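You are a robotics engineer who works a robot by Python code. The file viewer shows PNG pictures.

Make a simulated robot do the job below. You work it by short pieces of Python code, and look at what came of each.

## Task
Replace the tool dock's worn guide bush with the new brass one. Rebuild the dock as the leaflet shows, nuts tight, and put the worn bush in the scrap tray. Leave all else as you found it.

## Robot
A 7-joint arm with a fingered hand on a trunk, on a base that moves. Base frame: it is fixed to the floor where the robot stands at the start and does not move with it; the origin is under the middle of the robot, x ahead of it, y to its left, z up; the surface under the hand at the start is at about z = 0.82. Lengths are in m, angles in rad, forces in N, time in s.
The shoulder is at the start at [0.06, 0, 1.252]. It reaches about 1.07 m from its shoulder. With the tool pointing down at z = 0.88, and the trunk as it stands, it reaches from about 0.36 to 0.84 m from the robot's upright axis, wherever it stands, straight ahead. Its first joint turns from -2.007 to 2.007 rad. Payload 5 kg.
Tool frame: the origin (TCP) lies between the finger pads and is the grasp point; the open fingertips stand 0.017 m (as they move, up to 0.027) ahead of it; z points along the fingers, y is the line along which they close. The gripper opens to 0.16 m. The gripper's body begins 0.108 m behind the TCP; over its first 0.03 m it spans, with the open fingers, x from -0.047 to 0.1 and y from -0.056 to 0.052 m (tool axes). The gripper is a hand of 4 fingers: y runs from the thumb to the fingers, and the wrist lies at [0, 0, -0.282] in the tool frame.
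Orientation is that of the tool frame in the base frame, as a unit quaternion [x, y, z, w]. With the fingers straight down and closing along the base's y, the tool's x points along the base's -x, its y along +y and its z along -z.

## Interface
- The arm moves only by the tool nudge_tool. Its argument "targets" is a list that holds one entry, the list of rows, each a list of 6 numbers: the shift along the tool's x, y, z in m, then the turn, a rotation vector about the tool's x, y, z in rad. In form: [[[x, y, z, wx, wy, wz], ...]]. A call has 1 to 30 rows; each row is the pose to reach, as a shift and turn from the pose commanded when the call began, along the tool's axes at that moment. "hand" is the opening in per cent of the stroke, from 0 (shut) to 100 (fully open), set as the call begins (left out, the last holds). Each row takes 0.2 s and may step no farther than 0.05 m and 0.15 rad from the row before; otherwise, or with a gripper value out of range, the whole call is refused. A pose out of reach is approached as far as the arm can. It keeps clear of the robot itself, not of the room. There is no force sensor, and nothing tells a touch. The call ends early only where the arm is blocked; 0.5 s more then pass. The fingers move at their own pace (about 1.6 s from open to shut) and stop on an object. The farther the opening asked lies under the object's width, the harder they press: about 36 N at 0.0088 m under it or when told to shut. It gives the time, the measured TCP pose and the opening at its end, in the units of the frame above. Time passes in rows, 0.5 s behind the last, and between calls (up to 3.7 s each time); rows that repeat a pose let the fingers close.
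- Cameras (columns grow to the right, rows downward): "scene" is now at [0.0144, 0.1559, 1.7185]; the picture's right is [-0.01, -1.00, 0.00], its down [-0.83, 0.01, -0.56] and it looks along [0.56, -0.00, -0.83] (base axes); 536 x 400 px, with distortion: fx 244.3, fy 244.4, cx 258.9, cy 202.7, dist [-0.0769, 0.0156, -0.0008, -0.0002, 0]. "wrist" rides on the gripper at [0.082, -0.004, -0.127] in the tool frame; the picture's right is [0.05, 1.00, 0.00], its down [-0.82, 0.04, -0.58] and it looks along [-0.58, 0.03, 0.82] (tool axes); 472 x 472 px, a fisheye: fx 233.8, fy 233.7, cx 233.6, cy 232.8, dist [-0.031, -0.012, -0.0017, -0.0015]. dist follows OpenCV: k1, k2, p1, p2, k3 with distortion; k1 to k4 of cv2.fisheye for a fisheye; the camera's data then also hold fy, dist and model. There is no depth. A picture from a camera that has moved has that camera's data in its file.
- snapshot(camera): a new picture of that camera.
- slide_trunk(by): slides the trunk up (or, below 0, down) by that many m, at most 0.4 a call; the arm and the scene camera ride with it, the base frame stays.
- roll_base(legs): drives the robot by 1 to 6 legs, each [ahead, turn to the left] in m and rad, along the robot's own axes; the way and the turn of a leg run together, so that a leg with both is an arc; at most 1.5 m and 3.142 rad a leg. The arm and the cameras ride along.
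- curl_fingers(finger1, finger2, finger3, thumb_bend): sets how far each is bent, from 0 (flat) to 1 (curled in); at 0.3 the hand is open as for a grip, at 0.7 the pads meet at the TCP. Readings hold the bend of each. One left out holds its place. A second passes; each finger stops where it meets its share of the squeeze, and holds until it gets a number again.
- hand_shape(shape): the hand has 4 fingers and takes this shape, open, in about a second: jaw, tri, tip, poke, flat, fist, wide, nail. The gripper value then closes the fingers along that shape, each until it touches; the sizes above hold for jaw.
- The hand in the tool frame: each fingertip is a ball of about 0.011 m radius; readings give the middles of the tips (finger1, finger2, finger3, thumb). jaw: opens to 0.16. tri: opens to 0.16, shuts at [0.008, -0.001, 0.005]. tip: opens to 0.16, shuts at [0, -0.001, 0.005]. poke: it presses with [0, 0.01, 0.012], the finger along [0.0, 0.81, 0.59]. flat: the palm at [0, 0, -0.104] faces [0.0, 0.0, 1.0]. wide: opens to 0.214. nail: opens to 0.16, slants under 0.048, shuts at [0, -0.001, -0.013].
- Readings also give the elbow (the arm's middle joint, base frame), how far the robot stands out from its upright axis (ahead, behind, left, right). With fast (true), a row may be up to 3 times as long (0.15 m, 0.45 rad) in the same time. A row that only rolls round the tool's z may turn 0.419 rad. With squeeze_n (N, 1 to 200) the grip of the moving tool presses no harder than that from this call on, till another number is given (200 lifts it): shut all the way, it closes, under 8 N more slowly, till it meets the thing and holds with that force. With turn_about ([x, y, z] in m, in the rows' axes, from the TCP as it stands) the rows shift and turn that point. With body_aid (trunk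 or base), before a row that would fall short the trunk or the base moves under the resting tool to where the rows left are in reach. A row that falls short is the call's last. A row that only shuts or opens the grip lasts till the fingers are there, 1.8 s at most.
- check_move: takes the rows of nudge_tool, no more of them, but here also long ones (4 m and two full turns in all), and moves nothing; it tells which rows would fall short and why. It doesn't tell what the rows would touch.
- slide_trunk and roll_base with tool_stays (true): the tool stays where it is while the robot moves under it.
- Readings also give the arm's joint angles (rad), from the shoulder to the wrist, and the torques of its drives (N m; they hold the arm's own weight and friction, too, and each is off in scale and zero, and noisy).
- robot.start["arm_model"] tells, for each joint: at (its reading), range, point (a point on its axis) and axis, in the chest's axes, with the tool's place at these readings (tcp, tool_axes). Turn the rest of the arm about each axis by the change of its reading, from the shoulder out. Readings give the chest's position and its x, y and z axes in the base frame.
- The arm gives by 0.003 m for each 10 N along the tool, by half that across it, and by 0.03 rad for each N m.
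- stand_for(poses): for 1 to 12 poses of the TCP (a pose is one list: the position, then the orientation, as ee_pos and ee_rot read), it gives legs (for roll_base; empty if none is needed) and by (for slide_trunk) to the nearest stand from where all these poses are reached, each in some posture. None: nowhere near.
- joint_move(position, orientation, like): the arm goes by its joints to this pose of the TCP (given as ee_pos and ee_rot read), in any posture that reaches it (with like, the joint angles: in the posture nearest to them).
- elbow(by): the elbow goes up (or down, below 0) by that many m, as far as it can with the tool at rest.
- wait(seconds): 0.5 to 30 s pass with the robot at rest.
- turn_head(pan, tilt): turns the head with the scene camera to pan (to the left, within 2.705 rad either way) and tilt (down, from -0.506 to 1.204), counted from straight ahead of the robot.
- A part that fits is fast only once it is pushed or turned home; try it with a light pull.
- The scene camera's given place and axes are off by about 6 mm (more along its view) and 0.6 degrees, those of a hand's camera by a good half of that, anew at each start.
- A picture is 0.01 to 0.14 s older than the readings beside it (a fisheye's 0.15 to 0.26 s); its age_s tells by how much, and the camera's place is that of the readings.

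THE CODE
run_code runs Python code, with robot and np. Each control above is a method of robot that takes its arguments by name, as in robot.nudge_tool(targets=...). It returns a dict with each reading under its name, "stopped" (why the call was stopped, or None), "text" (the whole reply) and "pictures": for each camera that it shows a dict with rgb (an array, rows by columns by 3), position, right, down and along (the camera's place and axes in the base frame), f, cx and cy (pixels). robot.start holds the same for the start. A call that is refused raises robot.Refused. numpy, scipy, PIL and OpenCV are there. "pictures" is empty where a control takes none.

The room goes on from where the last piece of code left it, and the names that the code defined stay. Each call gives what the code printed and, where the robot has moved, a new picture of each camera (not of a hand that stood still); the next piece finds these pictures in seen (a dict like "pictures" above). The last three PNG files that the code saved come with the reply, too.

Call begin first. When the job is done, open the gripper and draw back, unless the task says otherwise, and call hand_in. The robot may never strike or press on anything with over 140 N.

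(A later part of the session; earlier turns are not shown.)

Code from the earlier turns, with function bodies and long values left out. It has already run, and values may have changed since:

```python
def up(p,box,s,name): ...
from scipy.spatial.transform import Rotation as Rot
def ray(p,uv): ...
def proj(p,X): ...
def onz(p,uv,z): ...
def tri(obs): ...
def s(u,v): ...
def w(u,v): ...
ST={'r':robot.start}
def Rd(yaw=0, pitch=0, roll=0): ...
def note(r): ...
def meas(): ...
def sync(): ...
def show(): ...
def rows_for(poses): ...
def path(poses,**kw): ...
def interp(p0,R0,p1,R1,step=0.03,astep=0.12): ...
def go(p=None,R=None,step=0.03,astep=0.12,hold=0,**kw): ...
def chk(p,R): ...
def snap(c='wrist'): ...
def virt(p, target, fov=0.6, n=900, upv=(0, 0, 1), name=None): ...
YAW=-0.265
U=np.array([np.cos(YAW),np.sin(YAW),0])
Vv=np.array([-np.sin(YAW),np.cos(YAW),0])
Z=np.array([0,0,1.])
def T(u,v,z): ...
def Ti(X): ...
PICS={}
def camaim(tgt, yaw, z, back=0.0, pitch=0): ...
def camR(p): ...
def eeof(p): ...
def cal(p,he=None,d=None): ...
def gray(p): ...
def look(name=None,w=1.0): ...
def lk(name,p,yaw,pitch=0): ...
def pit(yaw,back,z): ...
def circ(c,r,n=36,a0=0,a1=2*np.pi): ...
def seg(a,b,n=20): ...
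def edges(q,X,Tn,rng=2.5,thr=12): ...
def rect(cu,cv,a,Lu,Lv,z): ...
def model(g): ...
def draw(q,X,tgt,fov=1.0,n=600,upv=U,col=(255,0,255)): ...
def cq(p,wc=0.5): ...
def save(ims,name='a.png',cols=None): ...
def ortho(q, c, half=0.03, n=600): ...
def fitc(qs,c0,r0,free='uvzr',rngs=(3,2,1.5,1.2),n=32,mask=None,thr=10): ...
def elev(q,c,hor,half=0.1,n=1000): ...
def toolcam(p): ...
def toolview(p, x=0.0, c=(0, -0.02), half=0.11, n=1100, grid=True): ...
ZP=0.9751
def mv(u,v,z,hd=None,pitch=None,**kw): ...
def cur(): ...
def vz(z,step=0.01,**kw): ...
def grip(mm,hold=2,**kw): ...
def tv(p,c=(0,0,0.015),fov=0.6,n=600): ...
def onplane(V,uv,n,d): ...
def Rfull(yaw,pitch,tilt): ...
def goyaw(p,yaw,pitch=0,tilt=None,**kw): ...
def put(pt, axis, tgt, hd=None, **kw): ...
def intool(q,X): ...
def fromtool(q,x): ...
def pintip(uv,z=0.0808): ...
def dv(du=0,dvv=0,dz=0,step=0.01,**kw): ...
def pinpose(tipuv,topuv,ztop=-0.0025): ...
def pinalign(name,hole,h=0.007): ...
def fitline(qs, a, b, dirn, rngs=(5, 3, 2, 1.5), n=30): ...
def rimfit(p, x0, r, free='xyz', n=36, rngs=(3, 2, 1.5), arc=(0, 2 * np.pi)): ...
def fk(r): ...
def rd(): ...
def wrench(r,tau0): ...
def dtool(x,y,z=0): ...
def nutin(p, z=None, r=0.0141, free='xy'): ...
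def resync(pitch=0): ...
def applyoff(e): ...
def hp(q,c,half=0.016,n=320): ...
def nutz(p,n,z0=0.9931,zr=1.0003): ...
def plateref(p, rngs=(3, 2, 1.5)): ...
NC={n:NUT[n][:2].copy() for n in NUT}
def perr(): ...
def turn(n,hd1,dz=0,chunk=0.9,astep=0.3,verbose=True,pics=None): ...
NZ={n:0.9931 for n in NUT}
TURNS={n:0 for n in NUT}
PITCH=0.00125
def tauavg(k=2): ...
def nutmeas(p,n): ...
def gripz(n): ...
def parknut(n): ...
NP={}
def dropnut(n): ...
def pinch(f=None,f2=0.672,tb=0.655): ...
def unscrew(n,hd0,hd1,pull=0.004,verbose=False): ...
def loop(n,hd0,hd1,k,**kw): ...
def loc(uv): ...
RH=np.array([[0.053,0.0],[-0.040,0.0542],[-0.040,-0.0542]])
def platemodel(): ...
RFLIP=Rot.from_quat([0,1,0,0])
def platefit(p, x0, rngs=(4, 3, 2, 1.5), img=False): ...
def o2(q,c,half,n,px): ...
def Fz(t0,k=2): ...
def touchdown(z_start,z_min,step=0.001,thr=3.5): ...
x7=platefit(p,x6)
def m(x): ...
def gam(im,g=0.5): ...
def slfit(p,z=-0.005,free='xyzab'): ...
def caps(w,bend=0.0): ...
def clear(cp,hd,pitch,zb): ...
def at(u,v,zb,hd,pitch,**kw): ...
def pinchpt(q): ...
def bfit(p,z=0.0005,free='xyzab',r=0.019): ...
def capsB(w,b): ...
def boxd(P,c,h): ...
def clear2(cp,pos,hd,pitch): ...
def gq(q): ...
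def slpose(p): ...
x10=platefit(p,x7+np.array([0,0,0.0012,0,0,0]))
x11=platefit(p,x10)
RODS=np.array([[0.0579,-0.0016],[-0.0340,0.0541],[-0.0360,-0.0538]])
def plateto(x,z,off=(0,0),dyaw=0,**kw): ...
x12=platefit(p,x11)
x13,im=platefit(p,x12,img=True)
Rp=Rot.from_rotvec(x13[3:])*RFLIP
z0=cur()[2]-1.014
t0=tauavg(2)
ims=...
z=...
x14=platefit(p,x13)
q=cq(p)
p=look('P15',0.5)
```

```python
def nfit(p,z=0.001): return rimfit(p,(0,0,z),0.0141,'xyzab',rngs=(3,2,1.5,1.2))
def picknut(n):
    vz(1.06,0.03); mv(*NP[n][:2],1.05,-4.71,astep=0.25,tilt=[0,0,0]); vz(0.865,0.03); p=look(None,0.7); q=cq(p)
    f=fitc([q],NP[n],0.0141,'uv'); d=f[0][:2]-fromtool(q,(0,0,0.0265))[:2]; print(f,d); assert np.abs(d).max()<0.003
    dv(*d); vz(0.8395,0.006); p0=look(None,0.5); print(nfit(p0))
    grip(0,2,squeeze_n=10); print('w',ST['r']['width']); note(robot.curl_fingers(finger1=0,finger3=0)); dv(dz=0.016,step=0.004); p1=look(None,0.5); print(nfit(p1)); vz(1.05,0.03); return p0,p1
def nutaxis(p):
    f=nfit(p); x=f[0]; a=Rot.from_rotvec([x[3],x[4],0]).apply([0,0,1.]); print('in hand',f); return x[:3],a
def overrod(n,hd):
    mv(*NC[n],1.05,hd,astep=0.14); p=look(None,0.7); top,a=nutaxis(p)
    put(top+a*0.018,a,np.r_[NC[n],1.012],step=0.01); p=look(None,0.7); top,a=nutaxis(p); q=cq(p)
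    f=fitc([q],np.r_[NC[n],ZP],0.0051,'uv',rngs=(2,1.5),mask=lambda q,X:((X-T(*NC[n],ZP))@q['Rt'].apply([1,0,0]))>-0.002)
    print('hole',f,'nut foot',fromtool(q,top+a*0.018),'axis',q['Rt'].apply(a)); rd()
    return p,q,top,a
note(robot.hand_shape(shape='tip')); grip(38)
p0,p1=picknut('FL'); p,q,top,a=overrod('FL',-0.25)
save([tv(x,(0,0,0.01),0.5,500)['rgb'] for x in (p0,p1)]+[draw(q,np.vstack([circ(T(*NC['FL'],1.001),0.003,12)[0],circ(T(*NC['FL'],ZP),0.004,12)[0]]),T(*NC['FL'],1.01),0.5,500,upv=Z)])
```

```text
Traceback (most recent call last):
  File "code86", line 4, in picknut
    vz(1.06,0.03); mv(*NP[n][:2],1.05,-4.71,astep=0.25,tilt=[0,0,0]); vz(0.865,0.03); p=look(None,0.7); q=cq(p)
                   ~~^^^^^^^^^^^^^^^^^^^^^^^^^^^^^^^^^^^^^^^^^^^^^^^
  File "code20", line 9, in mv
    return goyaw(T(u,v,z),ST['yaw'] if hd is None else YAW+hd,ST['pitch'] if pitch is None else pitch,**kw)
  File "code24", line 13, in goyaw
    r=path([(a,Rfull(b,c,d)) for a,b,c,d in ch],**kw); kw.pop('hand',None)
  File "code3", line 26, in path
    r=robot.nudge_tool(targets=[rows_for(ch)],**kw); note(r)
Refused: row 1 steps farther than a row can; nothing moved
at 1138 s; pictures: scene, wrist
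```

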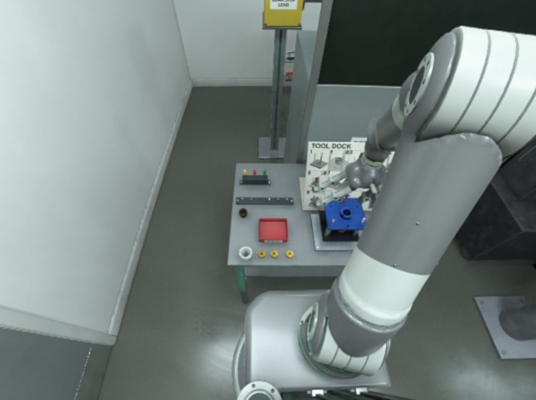

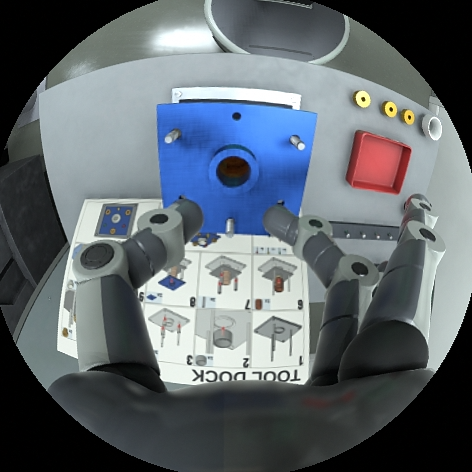

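```python
def picknut(n):
    vz(1.06,0.03); mv(*NP[n][:2],1.05,-4.71,astep=0.14,tilt=[0,0,0]); vz(0.865,0.03); p=look(None,0.7); q=cq(p)
    f=fitc([q],NP[n],0.0141,'uv'); d=f[0][:2]-fromtool(q,(0,0,0.0265))[:2]; print(f,d); assert np.abs(d).max()<0.003
    dv(*d); vz(0.8395,0.006); p0=look(None,0.5); print(nfit(p0))
    grip(0,2,squeeze_n=10); print('w',ST['r']['width']); note(robot.curl_fingers(finger1=0,finger3=0)); dv(dz=0.016,step=0.004); p1=look(None,0.5); print(nfit(p1)); vz(1.05,0.03); return p0,p1
def shownut(n,p0,p1,q):
    save([tv(x,(0,0,0.01),0.5,500)['rgb'] for x in (p0,p1)]+[draw(q,np.vstack([circ(T(*NC[n],1.001),0.003,12)[0],circ(T(*NC[n],ZP),0.004,12)[0]]),T(*NC[n],1.01),0.5,500,upv=Z)])
p0,p1=picknut('FL'); p,q,top,a=overrod('FL',-0.25); shownut('FL',p0,p1,q)
```

```text
(array([-0.0928,  0.2604,  0.8385,  0.0141]), 0.18, 32) [0.0003 0.0002]
(array([ 0.0004, -0.0001,  0.0008, -0.0027,  0.0049,  0.0141]), 0.08, 36)
w 0.0235
(array([-0.0002, -0.0011,  0.0013,  0.0051, -0.0128,  0.0141]), 0.11, 30)
in hand (array([-0.0003, -0.0011,  0.0015,  0.0109, -0.0138,  0.0141]), 0.07, 29)
in hand (array([-0.0008, -0.0011,  0.0022,  0.0104, -0.0274,  0.0141]), 0.09, 29)
hole (array([-0.0337,  0.0547,  0.9751,  0.0051]), 0.22, 19) nut foot [-0.0338  0.0545  1.0116] axis [ 0.0108 -0.0076 -0.9999]
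  t 1167.2 w 0.1263 bend [0.1, 0.66, 0.09, 0.64] tips [[0.0302, 0.1142, -0.006], [0.0, 0.0203, 0.006], [-0.0306, 0.1149, -0.0063], [-0.0003, -0.0236, 0.0037]] tau [-0.41, -16.01, -2.62, -8.27, 0.04, 0.27, 0.02]
at 1167 s; pictures: scene, wrist, a.png
```

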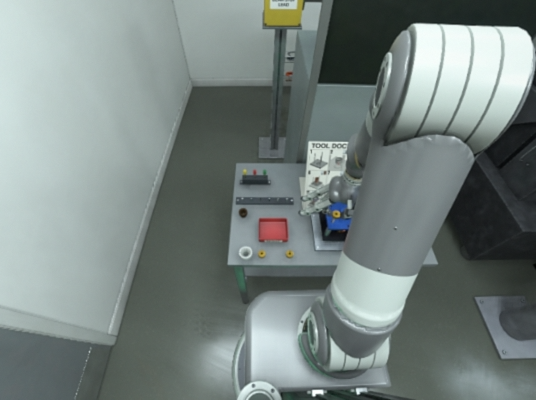

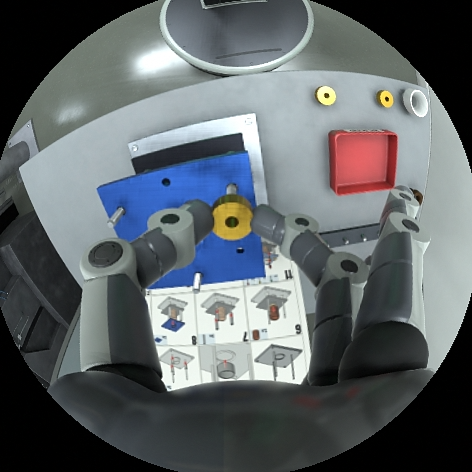

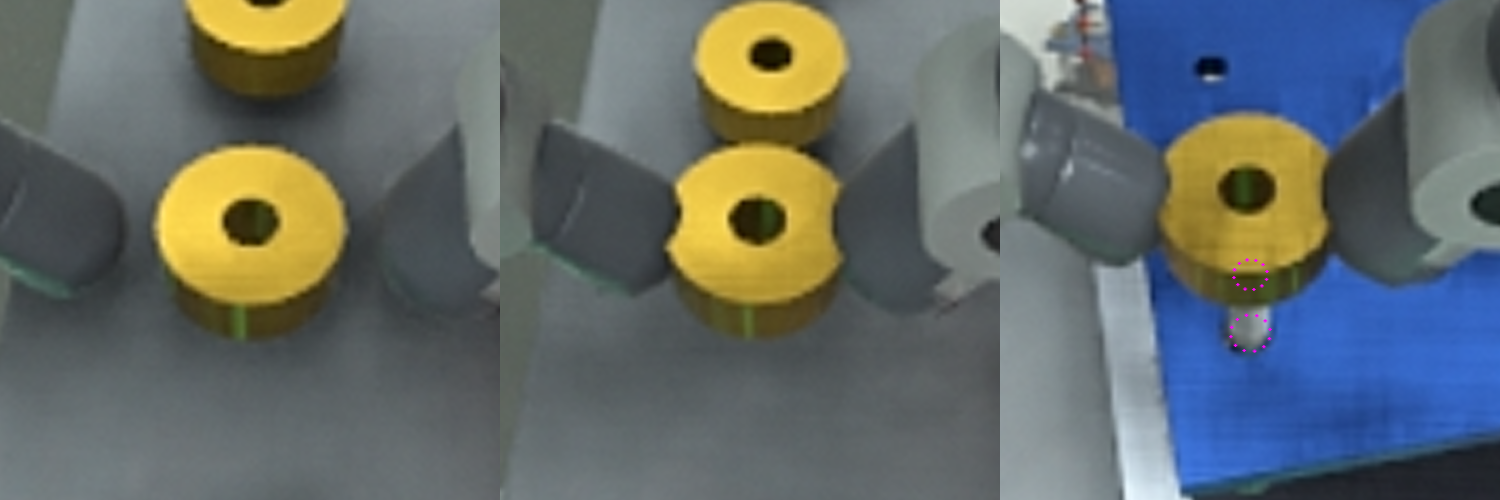

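```python
def lowernut(n):
    z0=cur()[2]-1.012; vz(1.004+z0,0.004); t0=tauavg(2); ps=[]
    for z in (1.0,0.998,0.995,0.990,0.985,0.982,0.981,0.980,0.979,0.978,0.977):
        vz(z+z0,0.0025); F=Fz(t0); print(z,F,perr())
        if z==0.990: ps.append(look(None,0))
        if F[2]>3.5: break
    ps.append(look(None,0)); print(nfit(ps[-1])); return z,ps,t0
z,ps,t0=lowernut('FL'); save([tv(x,(0,0,0.01),0.5,500)['rgb'] for x in ps])
```

```text
1.0 [-0.2 -0.3 -0.3] [ 0.3 -0.3 -0.8]
0.998 [-0.1 -0.3 -0.5] [-1.2 -0.5 -1. ]
0.995 [ 1.  -0.2 -1.2] [-0.3  0.8 -1. ]
0.99 [ 1.8 -1.4 -0.2] [ 0.9  0.3 -0.5]
0.985 [ 1.3 -0.  -1.3] [ 0.3  0.8 -0.6]
0.982 [ 3.3 -0.8  0.4] [ 0.3  1.2 -0.1]
0.981 [ 1.5 -0.1 -0.4] [ 0.1  1.2 -0.9]
0.98 [ 3.7 -0.5 -0.8] [-0.5  0.5  0.7]
0.979 [ 3.6 -0.9 -0.7] [-0.5  0.4 -0. ]
0.978 [ 3.8 -1.4  1.6] [-1.   0.4 -1.2]
0.977 [ 3.6 -0.7  3.9] [-1.   0.3 -1.7]
(array([-0.0007, -0.0006,  0.0009,  0.0082, -0.0234,  0.0141]), 0.15, 30)
at 1186 s; pictures: scene, wrist, a.png
```

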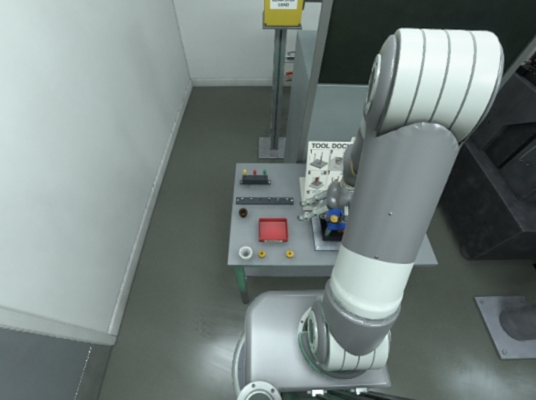

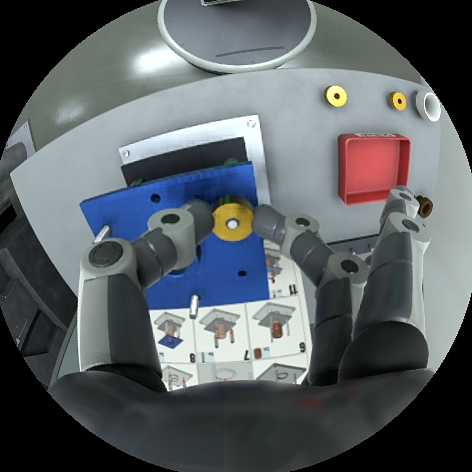

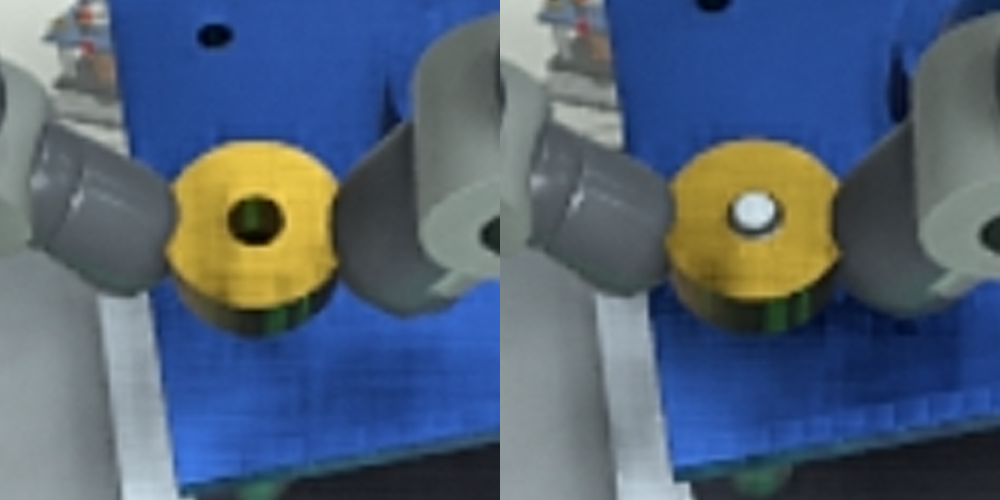

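```python
def turn2(n,hd1,dz,chunk=0.8,astep=0.3,stop=0.27,verbose=False):
    hd0=ST['yaw']-YAW; z0=cur()[2]; m=int(np.ceil(abs(hd1-hd0)/chunk-1e-6)); T7=[]
    for i in range(1,m+1):
        mv(*NC[n],z0+dz*i/m,hd0+(hd1-hd0)*i/m,astep=astep); r=ST['r']; e=perr(); t7=r['joint torques'][6]
        if t7>stop-0.08: t7=round(float(np.mean([t7,tauavg(2)[6],tauavg(1)[6]])),2)
        T7.append(t7)
        if verbose: print('   hd %.2f'%(ST['yaw']-YAW),'err',e,'t7',t7,'yf %.4f yt %.4f'%(r['fingertips'][1][1],r['fingertips'][3][1]),'yawerr %.3f'%(meas()[1]*ST['R'].inv()).as_rotvec()[2])
        if np.hypot(e[0],e[1])>4.5: print('pushed',e); return T7,True
        if t7>stop: return T7,True
    return T7,False
def screw(n,hd0,hd1,**kw):
    vz(NZ[n]+0.016,0.01,tilt=[0,0,0]); mv(*NC[n],cur()[2],ST['yaw']-YAW)
    mv(*NC[n],cur()[2],hd0,astep=0.4); vz(gripz(n),0.008); p0=look(None,0.5); z0=nutmeas(p0,n); zr=nutz(p0,n,NZ[n])[0]
    w=pinch(); drop=PITCH*(hd0-hd1)/(2*np.pi); zend=max(0.9945,NZ[n]-drop-0.002)
    T7,st=turn2(n,hd1,zend-cur()[2],**kw); d=hd0-(ST['yaw']-YAW); NZ[n]=max(0.9931,NZ[n]-PITCH*d/2/np.pi); TURNS[n]+=d
    print('%s turns %.2f before: z %.4f byrod %.4f lat %.4f model now %.4f w %.4f'%(n,TURNS[n]/2/np.pi,z0[0],zr,z0[1],NZ[n],w),'t7',T7,'elbow',ST['r']['elbow'],'j7',ST['r']['joint angles'][6])
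    return st,p0,look(None,0)
def loop2(n,hd0,hd1,k,**kw):
    L=[]
    for i in range(k):
        st,p0,p1=screw(n,hd0,hd1,**kw); L+=[p0]
        if st: print('RESISTS'); break
        grip(37,1)
    L+=[p1]; save([tv(x,(0,0,0.005),0.4,350)['rgb'] for x in L],'b.png',cols=min(5,len(L))); return st
dv(dz=0.002); grip(37,2,squeeze_n=15); NZ['FL']=0.9982; TURNS['FL']=0
loop2('FL',-0.25,-4.9,4)
```

```text
FL turns 0.74 before: z 0.9991 byrod 0.9988 lat 0.0004 model now 0.9973 w 0.0222 t7 [0.14, 0.08, -0.02, 0.11, -0.02, 0.07] elbow [0.4802, 0.3834, 1.4546] j7 1.702
FL turns 1.48 before: z 0.9975 byrod 0.9976 lat 0.0007 model now 0.9963 w 0.0239 t7 [0.02, 0.1, 0.01, 0.09, 0.08, 0.0] elbow [0.48, 0.3834, 1.4494] j7 1.688
FL turns 2.22 before: z 0.9959 byrod 0.9968 lat 0.0006 model now 0.9954 w 0.0225 t7 [-0.05, 0.08, 0.04, 0.09, 0.09, 0.06] elbow [0.4862, 0.3876, 1.4417] j7 1.665
  spare fingers at [0.0, 0.64, 0.05, 0.65]
FL turns 2.96 before: z 0.9960 byrod 0.9960 lat 0.0005 model now 0.9945 w 0.0228 t7 [-0.02, 0.15, 0.06, 0.03, 0.13, 0.04] elbow [0.485, 0.3925, 1.4362] j7 1.653
at 1241 s; pictures: scene, wrist, b.png
```

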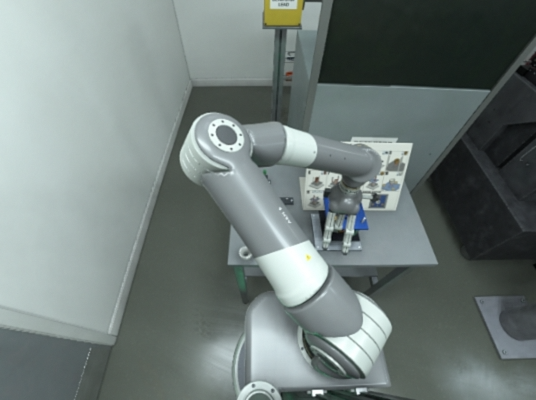

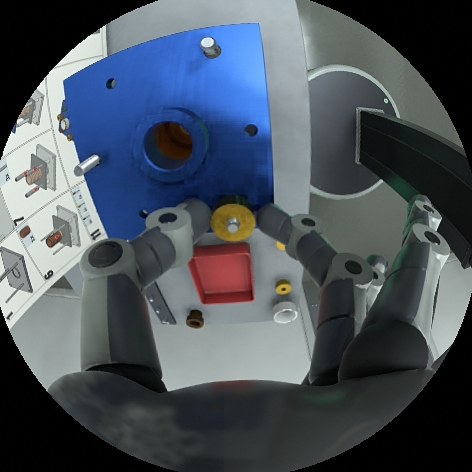

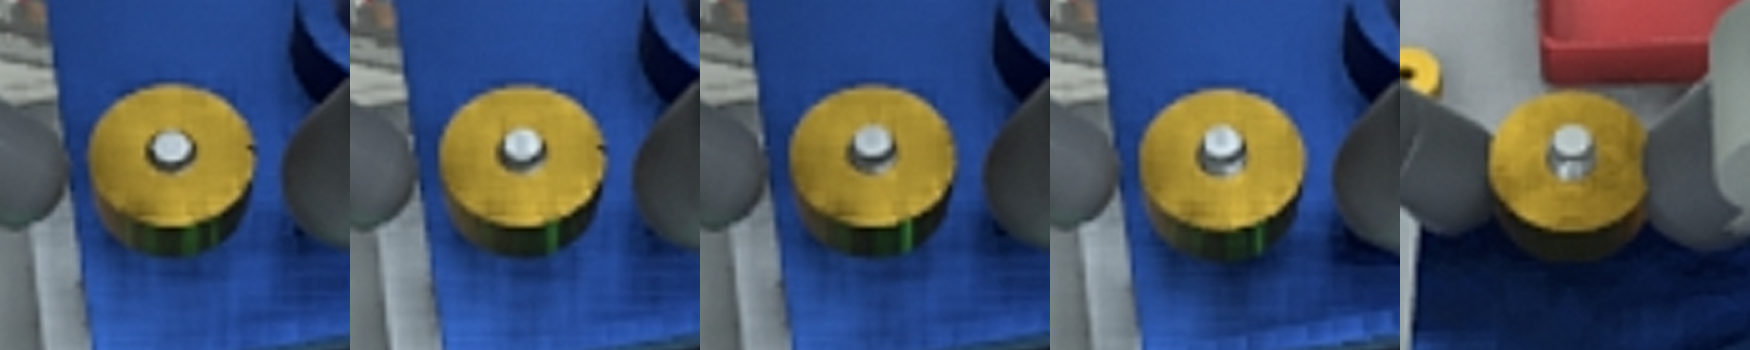

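```python
loop2('FL',-0.25,-4.9,2,chunk=0.35,astep=0.18,verbose=True,stop=0.24)
```

```text
hd -0.58 err [ 0.4 -1.   1.3] t7 0.01 yf 0.0235 yt -0.0230 yawerr 0.007
   hd -0.91 err [ 0.4 -1.3  1.2] t7 0.0 yf 0.0235 yt -0.0230 yawerr 0.003
   hd -1.25 err [ 0.1 -1.3  1.2] t7 0.08 yf 0.0235 yt -0.0230 yawerr 0.001
   hd -1.58 err [ 1.4 -0.4  0.3] t7 0.06 yf 0.0235 yt -0.0230 yawerr 0.003
   hd -1.91 err [ 0.4  0.2 -0.5] t7 0.0 yf 0.0220 yt -0.0252 yawerr 0.003
   hd -2.24 err [ 0.5  0.3 -0.3] t7 0.11 yf 0.0220 yt -0.0232 yawerr 0.009
   hd -2.57 err [ 0.3 -0.1 -0.5] t7 0.1 yf 0.0220 yt -0.0237 yawerr -0.001
   hd -2.91 err [ 0.1 -0.3 -0.4] t7 0.15 yf 0.0220 yt -0.0237 yawerr 0.003
   hd -3.24 err [-0.7 -0.1  0. ] t7 -0.03 yf 0.0212 yt -0.0249 yawerr 0.001
   hd -3.57 err [-0.9  0.  -0.5] t7 -0.03 yf 0.0212 yt -0.0250 yawerr 0.001
   hd -3.90 err [-0.9 -1.3  0. ] t7 0.01 yf 0.0213 yt -0.0230 yawerr 0.000
   hd -4.24 err [-1.9  0.9  0.9] t7 0.05 yf 0.0209 yt -0.0230 yawerr 0.002
   hd -4.57 err [-1.4  1.2  0.9] t7 0.06 yf 0.0209 yt -0.0230 yawerr 0.003
   hd -4.90 err [-1.2  0.7 -1. ] t7 0.09 yf 0.0216 yt -0.0229 yawerr 0.005
FL turns 3.70 before: z 0.9945 byrod 0.9950 lat 0.0007 model now 0.9936 w 0.0240 t7 [0.01, 0.0, 0.08, 0.06, 0.0, 0.11, 0.1, 0.15, -0.03, -0.03, 0.01, 0.05, 0.06, 0.09] elbow [0.4856, 0.3885, 1.4373] j7 1.648
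   hd -0.58 err [ 0.6 -0.9  0.5] t7 0.03 yf 0.0233 yt -0.0229 yawerr 0.002
   hd -0.91 err [ 0.4 -1.6 -0.1] t7 0.11 yf 0.0236 yt -0.0229 yawerr 0.007
   hd -1.25 err [ 1.6 -0.1  0.4] t7 0.04 yf 0.0199 yt -0.0229 yawerr 0.003
   hd -1.58 err [ 1.  -0.7  0.6] t7 0.07 yf 0.0195 yt -0.0229 yawerr 0.003
   hd -1.91 err [-0.4 -0.2 -0.6] t7 0.05 yf 0.0190 yt -0.0237 yawerr -0.001
   hd -2.24 err [-0.6 -0.  -0.5] t7 0.14 yf 0.0202 yt -0.0237 yawerr 0.005
   hd -2.57 err [-1.4 -0.9 -1. ] t7 0.1 yf 0.0213 yt -0.0226 yawerr 0.006
   hd -2.91 err [-1.4 -0.3  0. ] t7 0.03 yf 0.0206 yt -0.0227 yawerr 0.005
   hd -3.24 err [-0.6  1.2  0.1] t7 0.11 yf 0.0190 yt -0.0263 yawerr -0.001
   hd -3.57 err [-1.  -1.4 -1.5] t7 0.14 yf 0.0212 yt -0.0234 yawerr 0.001
   hd -3.90 err [-1.   1.9  0.2] t7 0.01 yf 0.0213 yt -0.0246 yawerr 0.000
   hd -4.24 err [-1.3  0.7 -0.4] t7 0.01 yf 0.0188 yt -0.0255 yawerr 0.007
   hd -4.57 err [ 0.7 -0.4 -0.8] t7 0.13 yf 0.0193 yt -0.0239 yawerr 0.002
   hd -4.90 err [ 0.4 -0.3 -0.7] t7 0.16 yf 0.0193 yt -0.0232 yawerr 0.003
FL turns 4.44 before: z 0.9937 byrod 0.9942 lat 0.0006 model now 0.9931 w 0.0231 t7 [0.03, 0.11, 0.04, 0.07, 0.05, 0.14, 0.1, 0.03, 0.11, 0.14, 0.01, 0.01, 0.13, 0.16] elbow [0.4843, 0.3896, 1.4354] j7 1.634
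at 1284 s; pictures: scene, wrist, b.png
```

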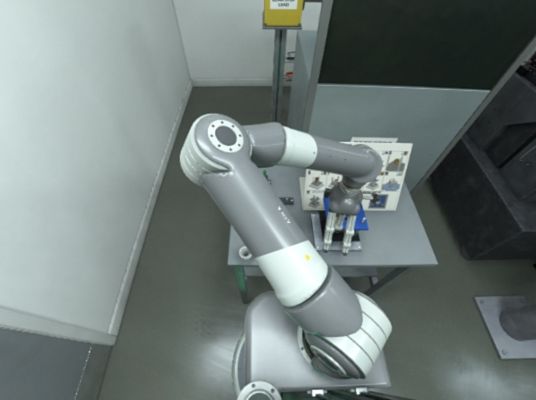

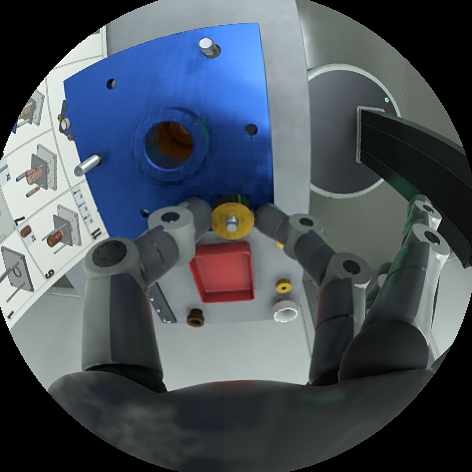

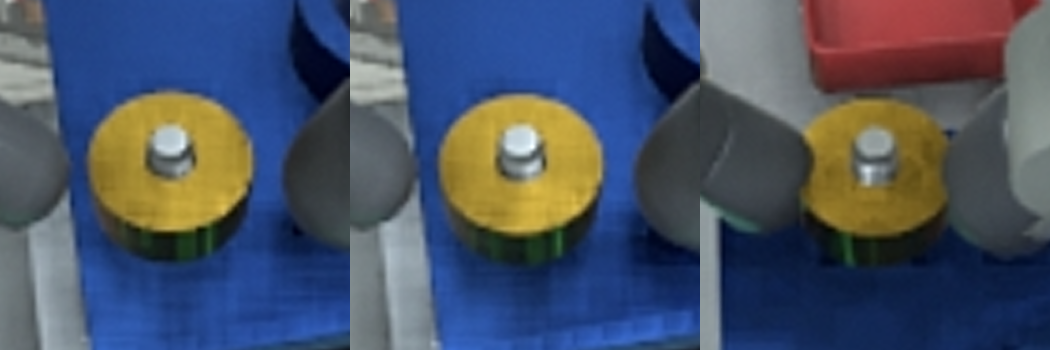

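```python
def tighten(n,hd0,hd1,f=15,step=0.12,k=4,stop=0.6):
    vz(1.01,0.01); mv(*NC[n],1.01,hd0,astep=0.4); vz(0.9942,0.008); p0=look(None,0.7); c=nutin(p0)[0]; print('before: byrod %.4f'%nutz(p0,n)[0],c)
    off=ST['R'].apply([c[0],c[1]-0.0002,0]); off=np.array([off@U,off@Vv]); off=np.clip(off,-0.001,0.001); mv(*(NC[n]+off),0.9942)
    t0=tauavg(k); grip(0,2,squeeze_n=f); print(' w',ST['r']['width'],'t7 zero %.2f'%t0[6]); ps=[p0]
    for hd in np.linspace(hd0,hd1,int(round(abs(hd1-hd0)/step))+1)[1:]:
        mv(*(NC[n]+off),0.9942,hd,astep=0.06); ta=ST['r']['joint torques'][6]; t1=tauavg(k-1); r=dict(ST['r']); r['joint torques']=t1; e=perr(); t7=(t1[6]*(k-1)+ta)/k
        print('   hd %.2f t7 first %.2f mean %.2f'%(hd,ta,t7),'F',wrench(r,t0)[0],'err',e,'yawerr %.3f'%(meas()[1]*ST['R'].inv()).as_rotvec()[2],'w',r['width'])
        if np.hypot(e[0],e[1])>4 or t7>stop: break
    ps.append(look(None,0)); grip(37,2); p1=look(None,0.5); print('after: byrod %.4f'%nutz(p1,n)[0]); ps.append(p1)
    save([tv(x,(0,0,0.005),0.4,450)['rgb'] for x in ps],'b.png')
grip(37,1); tighten('FL',-0.3,-1.5)
```

```text
before: byrod 0.9935 [-0.0009  0.0011  0.0011]
 w 0.0257 t7 zero 0.06
   hd -0.42 t7 first 0.20 mean 0.20 F [-0.6  0.  -3.5] err [-0.4  0.5  0.4] yawerr 0.011 w 0.0255
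   hd -0.54 t7 first 0.12 mean 0.15 F [-0.8 -0.1 -3.1] err [-0.4  0.6  0.4] yawerr 0.004 w 0.0255
   hd -0.66 t7 first 0.16 mean 0.11 F [ 1.7 -2.4 -4.4] err [-0.2  0.5  0.3] yawerr 0.005 w 0.0255
   hd -0.78 t7 first 0.16 mean 0.14 F [ 0.1 -0.4 -4.4] err [-0.4  0.5  0.2] yawerr 0.009 w 0.0249
   hd -0.90 t7 first 0.16 mean 0.17 F [-0.2  0.1 -2.8] err [-0.5  0.6  0.1] yawerr 0.007 w 0.0247
   hd -1.02 t7 first 0.19 mean 0.18 F [ 2.4 -0.5 -4.2] err [-0.2  0.5 -1. ] yawerr 0.008 w 0.0242
   hd -1.14 t7 first 0.13 mean 0.12 F [-1.2 -1.  -2.7] err [-0.3 -0.5 -0.7] yawerr 0.010 w 0.0242
   hd -1.26 t7 first 0.09 mean 0.16 F [ 0.1 -1.1 -2.1] err [ 0.5 -0.6 -1.2] yawerr 0.005 w 0.0228
   hd -1.38 t7 first 0.27 mean 0.23 F [-0.5  0.4 -2.5] err [ 0.4 -0.7 -1.2] yawerr 0.011 w 0.0223
   hd -1.50 t7 first 0.19 mean 0.18 F [-0.7  0.2 -0.8] err [ 0.2 -0.6 -1. ] yawerr 0.013 w 0.0225
after: byrod 0.9935
at 1319 s; pictures: scene, wrist, b.png
```

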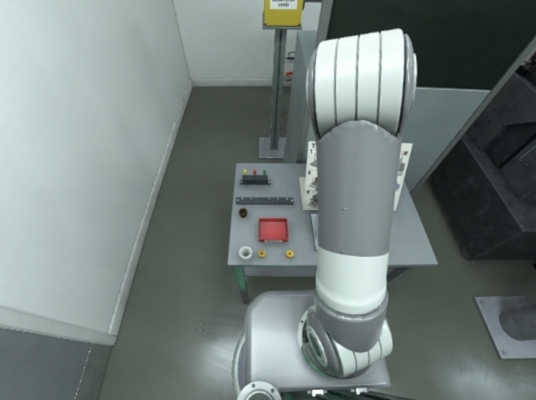

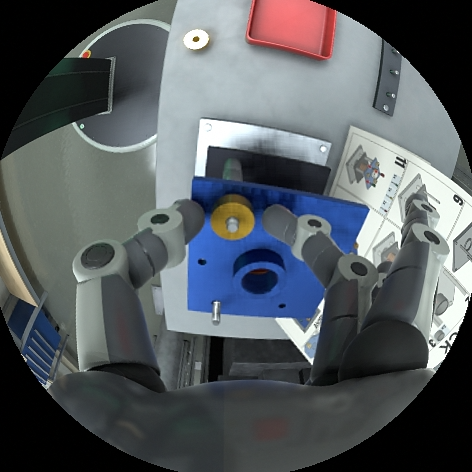

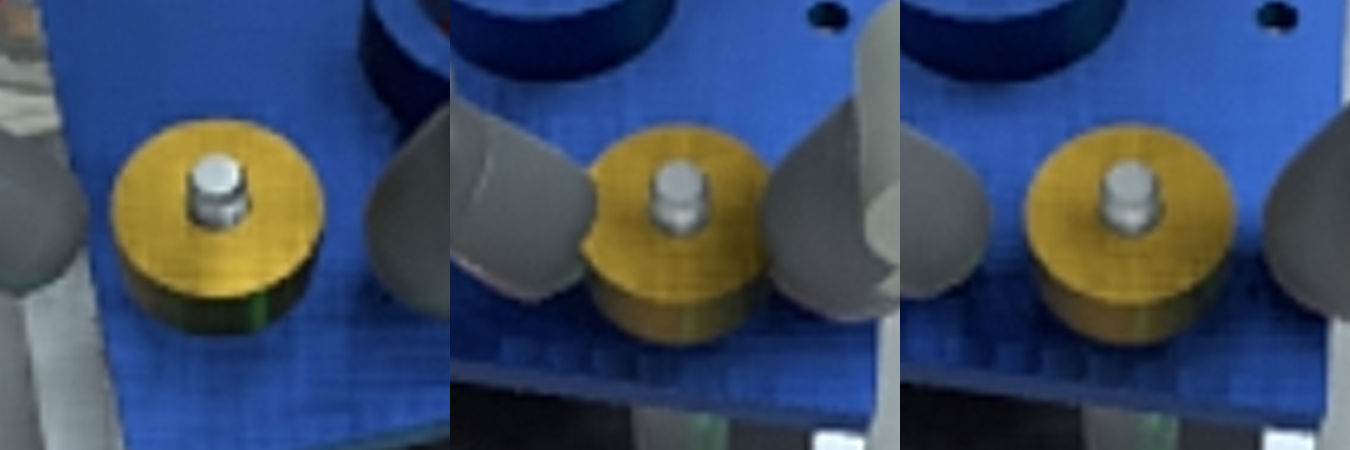

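```python
tighten('FL',-0.3,-1.1,f=26,step=0.1)
```

```text
before: byrod 0.9934 [-0.0009  0.0004  0.0011]
 w 0.0223 t7 zero 0.09
   hd -0.40 t7 first 0.12 mean 0.12 F [ 0.5  0.2 -1.5] err [1.  1.6 0. ] yawerr 0.005 w 0.0223
   hd -0.50 t7 first 0.04 mean 0.09 F [ 2.7 -0.6 -0.8] err [0.  0.2 0.3] yawerr 0.007 w 0.0224
   hd -0.60 t7 first 0.03 mean 0.12 F [ 1.4 -1.4 -2.4] err [0.4 0.1 0.1] yawerr 0.005 w 0.0219
   hd -0.70 t7 first 0.27 mean 0.22 F [-0.6 -0.2 -1.7] err [1.2 0.5 0.4] yawerr 0.006 w 0.0218
   hd -0.80 t7 first 0.17 mean 0.19 F [ 0.4  0.1 -1.6] err [1.1 0.4 0.6] yawerr 0.011 w 0.0218
   hd -0.90 t7 first 0.26 mean 0.27 F [-0.9 -0.3 -2.9] err [1.1 0.3 0.4] yawerr 0.010 w 0.0218
   hd -1.00 t7 first 0.34 mean 0.31 F [-0.5 -0.  -1.9] err [1.2 0.2 0.6] yawerr 0.014 w 0.0218
   hd -1.10 t7 first 0.14 mean 0.24 F [-0.4  0.6 -1.4] err [1.1 0.1 0.6] yawerr 0.010 w 0.0218
after: byrod 0.9935
at 1346 s; pictures: scene, wrist, b.png
```

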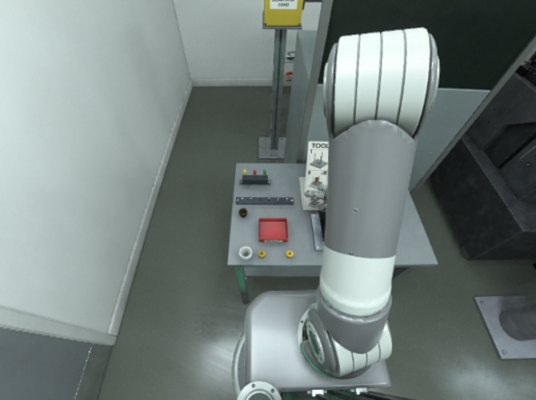

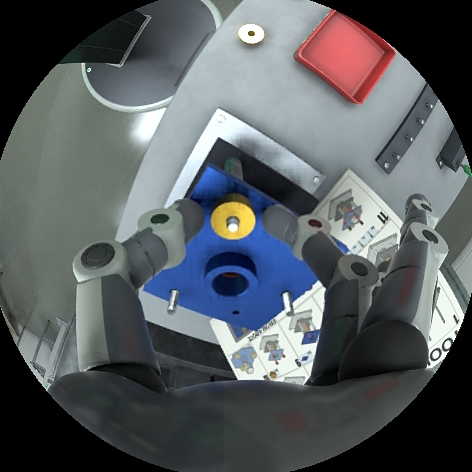

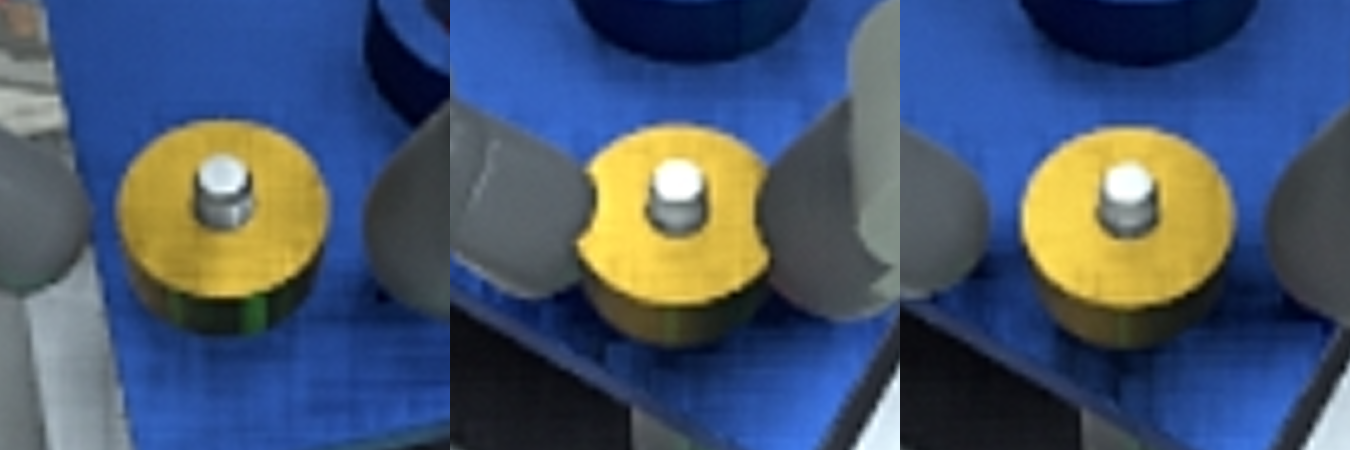

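```python
tighten('FL',-0.3,-1.5,f=26,step=0.1,k=6,stop=0.55)
```

```text
before: byrod 0.9934 [-0.0015  0.0004  0.0011]
 w 0.0211 t7 zero 0.08
   hd -0.40 t7 first 0.36 mean 0.27 F [-0.5  0.5 -3.4] err [1.4 0.5 0.3] yawerr 0.009 w 0.0211
   hd -0.50 t7 first 0.22 mean 0.27 F [-0.9  0.2 -3.2] err [1.4 0.4 0.3] yawerr 0.007 w 0.0211
   hd -0.60 t7 first 0.28 mean 0.29 F [-0.8  0.7 -3.7] err [1.4 0.3 0.3] yawerr 0.016 w 0.0211
   hd -0.70 t7 first 0.36 mean 0.32 F [-0.9  0.6 -6.5] err [1.4 0.1 0.1] yawerr 0.015 w 0.0211
   hd -0.80 t7 first 0.33 mean 0.37 F [-0.4 -0.1 -3.6] err [ 1.3 -0.1  0.3] yawerr 0.013 w 0.0211
   hd -0.90 t7 first 0.29 mean 0.35 F [-0.2 -0.2 -3.4] err [ 1.3 -0.2  0.3] yawerr 0.015 w 0.0211
   hd -1.00 t7 first 0.45 mean 0.39 F [-1.1  0.6 -5.8] err [ 1.3 -0.2  0. ] yawerr 0.012 w 0.021
   hd -1.10 t7 first 0.45 mean 0.40 F [-0.9  0.2 -3.3] err [ 1.2 -0.4  0.2] yawerr 0.017 w 0.021
   hd -1.20 t7 first 0.39 mean 0.40 F [-0.6 -0.1 -3.4] err [ 1.3 -0.5  0.2] yawerr 0.013 w 0.021
   hd -1.30 t7 first 0.56 mean 0.48 F [-0.6  0.3 -3.4] err [ 1.2 -0.6  0.2] yawerr 0.014 w 0.021
   hd -1.40 t7 first 0.38 mean 0.47 F [-1.1  0.2 -3.7] err [ 1.  -0.7  0.2] yawerr 0.011 w 0.021
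   hd -1.50 t7 first 0.57 mean 0.52 F [-0.4  0.2 -4.1] err [ 0.9 -0.8  0.2] yawerr 0.012 w 0.021
after: byrod 0.9932
at 1397 s; pictures: scene, wrist, b.png
```

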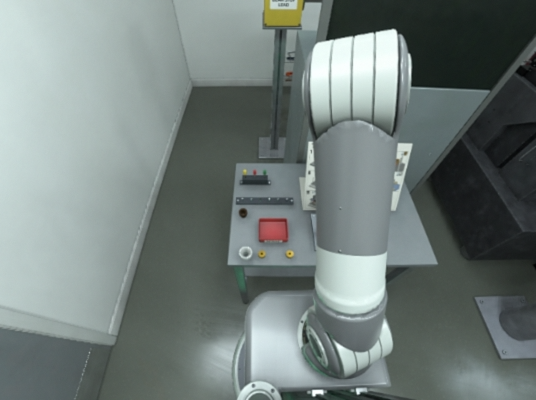

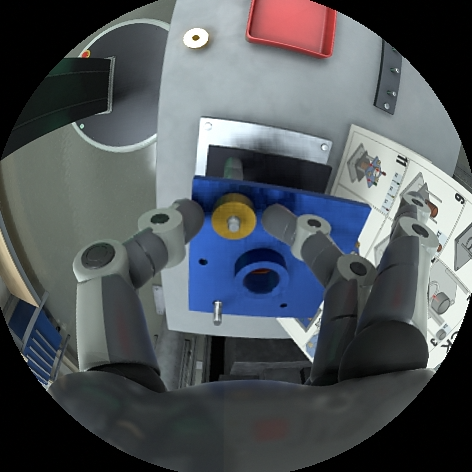

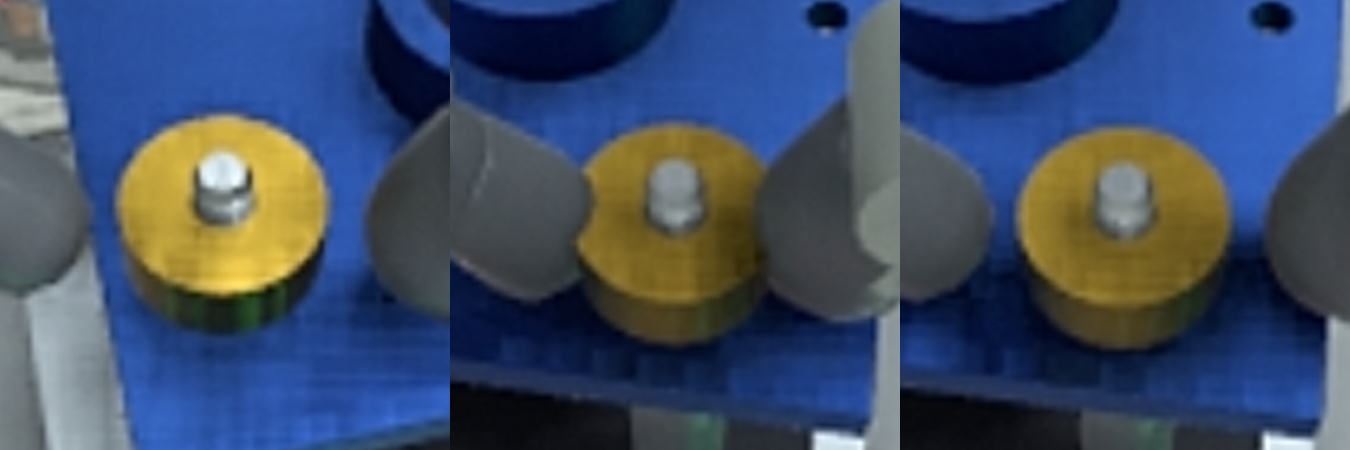

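```python
vz(1.02,0.01); grip(38); p0,p1=picknut('FR'); p,q,top,a=overrod('FR',-2.6); shownut('FR',p0,p1,q)
```

```text
(array([-0.0936,  0.1996,  0.8385,  0.0141]), 0.12, 32) [0.0015 0.0003]
(array([ 0.0007,  0.0003,  0.0002, -0.0022,  0.018 ,  0.0141]), 0.1, 36)
w 0.022
(array([-0.0005, -0.0006,  0.0018, -0.0063, -0.0208,  0.0141]), 0.07, 29)
in hand (array([ 0.0003, -0.0006,  0.0004, -0.0041, -0.0415,  0.0141]), 0.15, 29)
in hand (array([ 0.0002, -0.0006,  0.0005, -0.0029, -0.04  ,  0.0141]), 0.15, 30)
hole (array([-0.0365, -0.0537,  0.9751,  0.0051]), 0.19, 19) nut foot [-0.0362 -0.054   1.0117] axis [ 0.0025 -0.0009 -1.    ]
  t 1422.1 w 0.1266 bend [0.11, 0.65, 0.19, 0.64] tips [[0.0299, 0.1142, -0.0072], [0.0002, 0.0203, 0.0059], [-0.0295, 0.1024, 0.002], [0.0004, -0.0233, 0.0041]] tau [-0.64, -15.41, -6.26, -9.14, 0.06, 0.21, 0.08]
at 1422 s; pictures: scene, wrist, a.png
```

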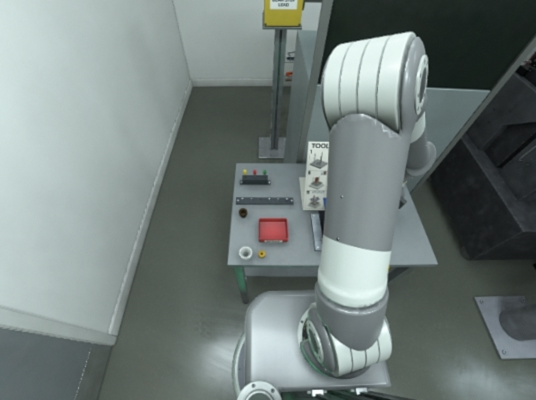

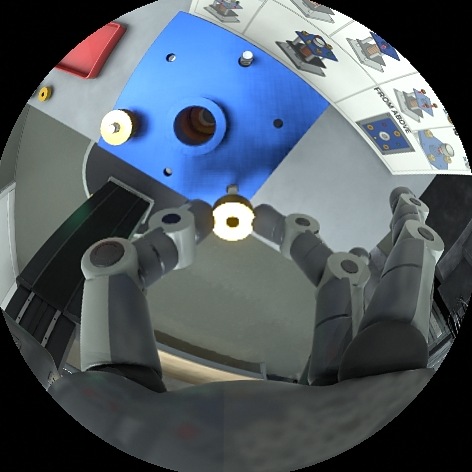

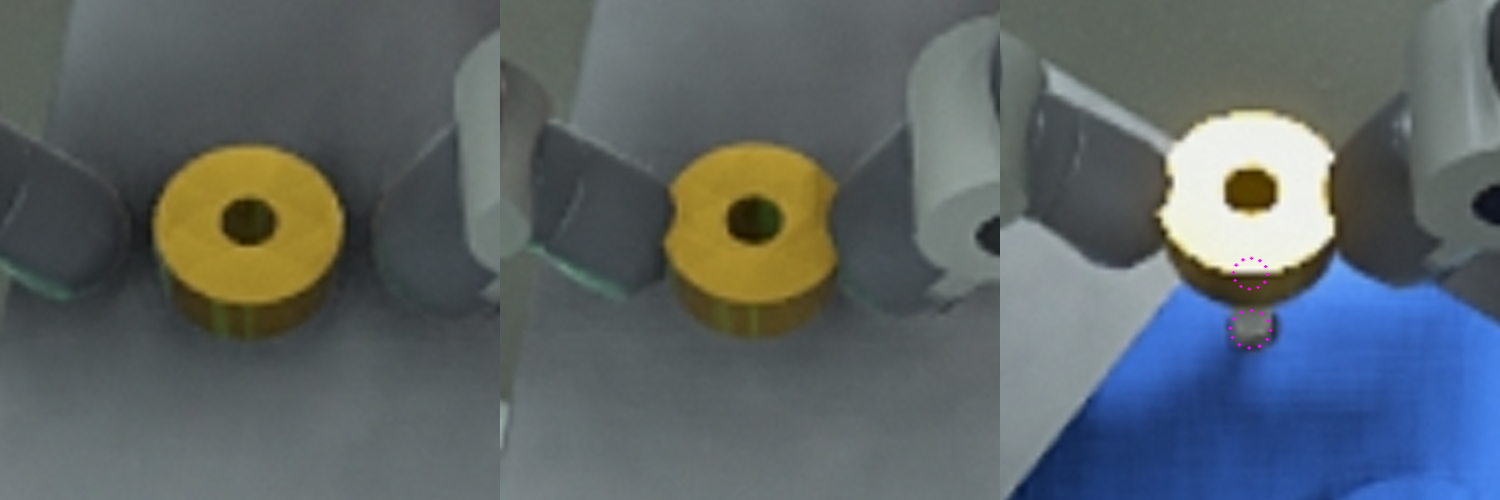

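```python
z,ps,t0=lowernut('FR'); save([tv(x,(0,0,0.01),0.5,500)['rgb'] for x in ps])
```

```text
1.0 [ 0.1 -0.7  2.3] [ 0.1  0.1 -0.8]
0.998 [ 0.  -0.4  1.4] [-0.1 -1.5 -0.4]
0.995 [ 0.  -0.3  0.8] [ 0.6 -1.1  0. ]
0.99 [-0.4 -0.6 -0.6] [-0.4 -0.8 -0.4]
0.985 [-0.2 -0.6  0. ] [-0.1 -1.1 -0.9]
0.982 [ 0.2 -0.   0.5] [ 0.8  0.  -0.7]
0.981 [ 0.5 -0.8 -1.2] [-0.5 -0.2  0.4]
0.98 [ 0.5 -0.6  0.3] [-0.6 -0.2 -0.4]
0.979 [-0.8 -1.   3. ] [-0.6 -0.3 -1. ]
0.978 [-0.8 -1.1  5.4] [ 0.2 -0.9 -2. ]
(array([ 0.0013, -0.0008, -0.0018,  0.0098, -0.0569,  0.0141]), 0.12, 29)
at 1440 s; pictures: scene, wrist, a.png
```

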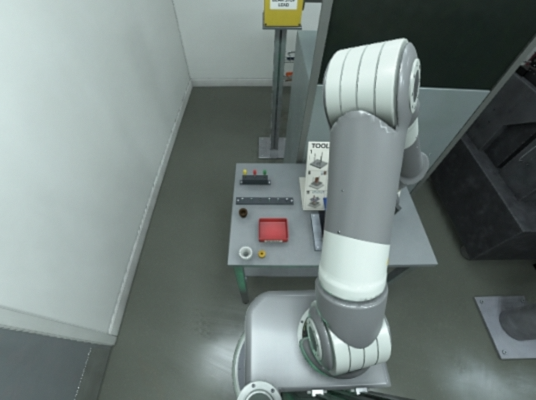

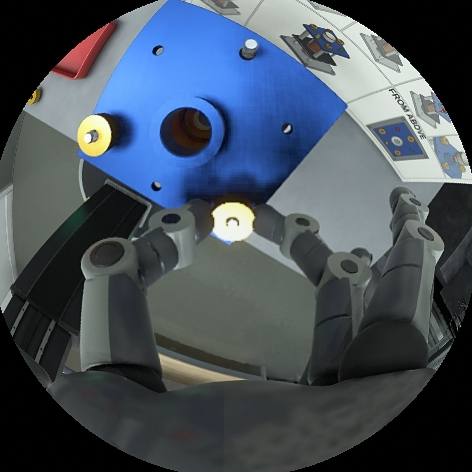

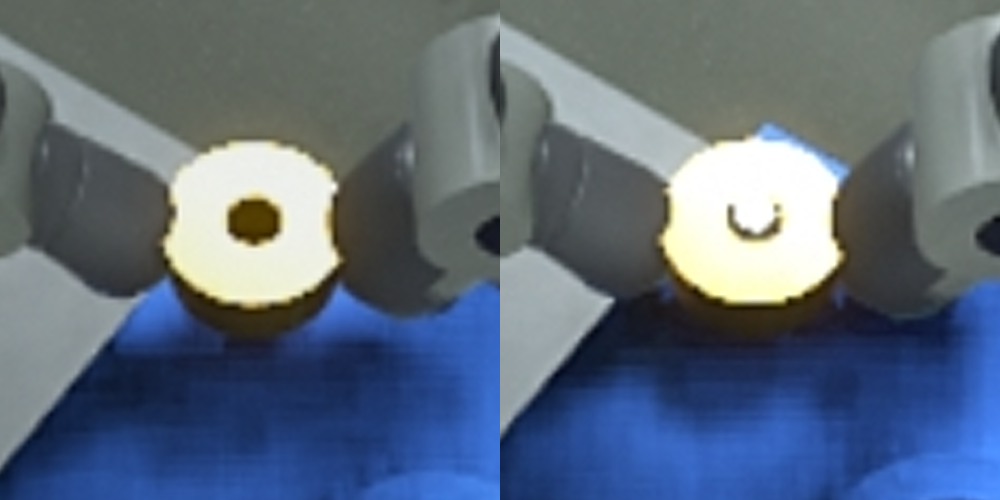

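```python
dv(dz=0.002); grip(37,2,squeeze_n=15); NZ['FR']=0.9985; TURNS['FR']=0
loop2('FR',0.45,-2.9,8)
```

```text
FR turns 0.53 before: z 0.9987 byrod 0.9985 lat 0.0008 model now 0.9978 w 0.0232 t7 [0.07, 0.08, -0.04, -0.03, 0.08] elbow [0.4392, 0.2196, 1.5425] j7 -0.141
FR turns 1.07 before: z 0.9972 byrod 0.9979 lat 0.0011 model now 0.9972 w 0.0229 t7 [0.11, 0.13, -0.08, -0.01, 0.04] elbow [0.4342, 0.2142, 1.5466] j7 -0.11
FR turns 1.60 before: z 0.9978 byrod 0.9971 lat 0.0007 model now 0.9965 w 0.0225 t7 [0.11, 0.08, 0.06, 0.1, 0.01] elbow [0.4335, 0.2158, 1.5426] j7 -0.115
FR turns 2.13 before: z 0.9961 byrod 0.9966 lat 0.0006 model now 0.9958 w 0.0223 t7 [0.14, 0.18, 0.13, 0.0, 0.05] elbow [0.4317, 0.2127, 1.5452] j7 -0.101
FR turns 2.67 before: z 0.9962 byrod 0.9961 lat 0.0008 model now 0.9952 w 0.0243 t7 [0.07, 0.05, 0.01, -0.02, 0.13] elbow [0.4459, 0.2208, 1.5377] j7 -0.15
FR turns 3.20 before: z 0.9954 byrod 0.9954 lat 0.0002 model now 0.9945 w 0.0248 t7 [0.06, 0.06, 0.01, 0.07, 0.06] elbow [0.4327, 0.2147, 1.5464] j7 -0.113
FR turns 3.73 before: z 0.9935 byrod 0.9947 lat 0.0007 model now 0.9938 w 0.0213 t7 [0.1, -0.03, 0.13, 0.03, 0.1] elbow [0.4366, 0.2138, 1.5437] j7 -0.126
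FR turns 4.27 before: z 0.9939 byrod 0.9942 lat 0.0008 model now 0.9932 w 0.0233 t7 [0.12, 0.06, 0.07, 0.17, 0.12] elbow [0.4394, 0.2119, 1.5433] j7 -0.127
at 1540 s; pictures: scene, wrist, b.png
```

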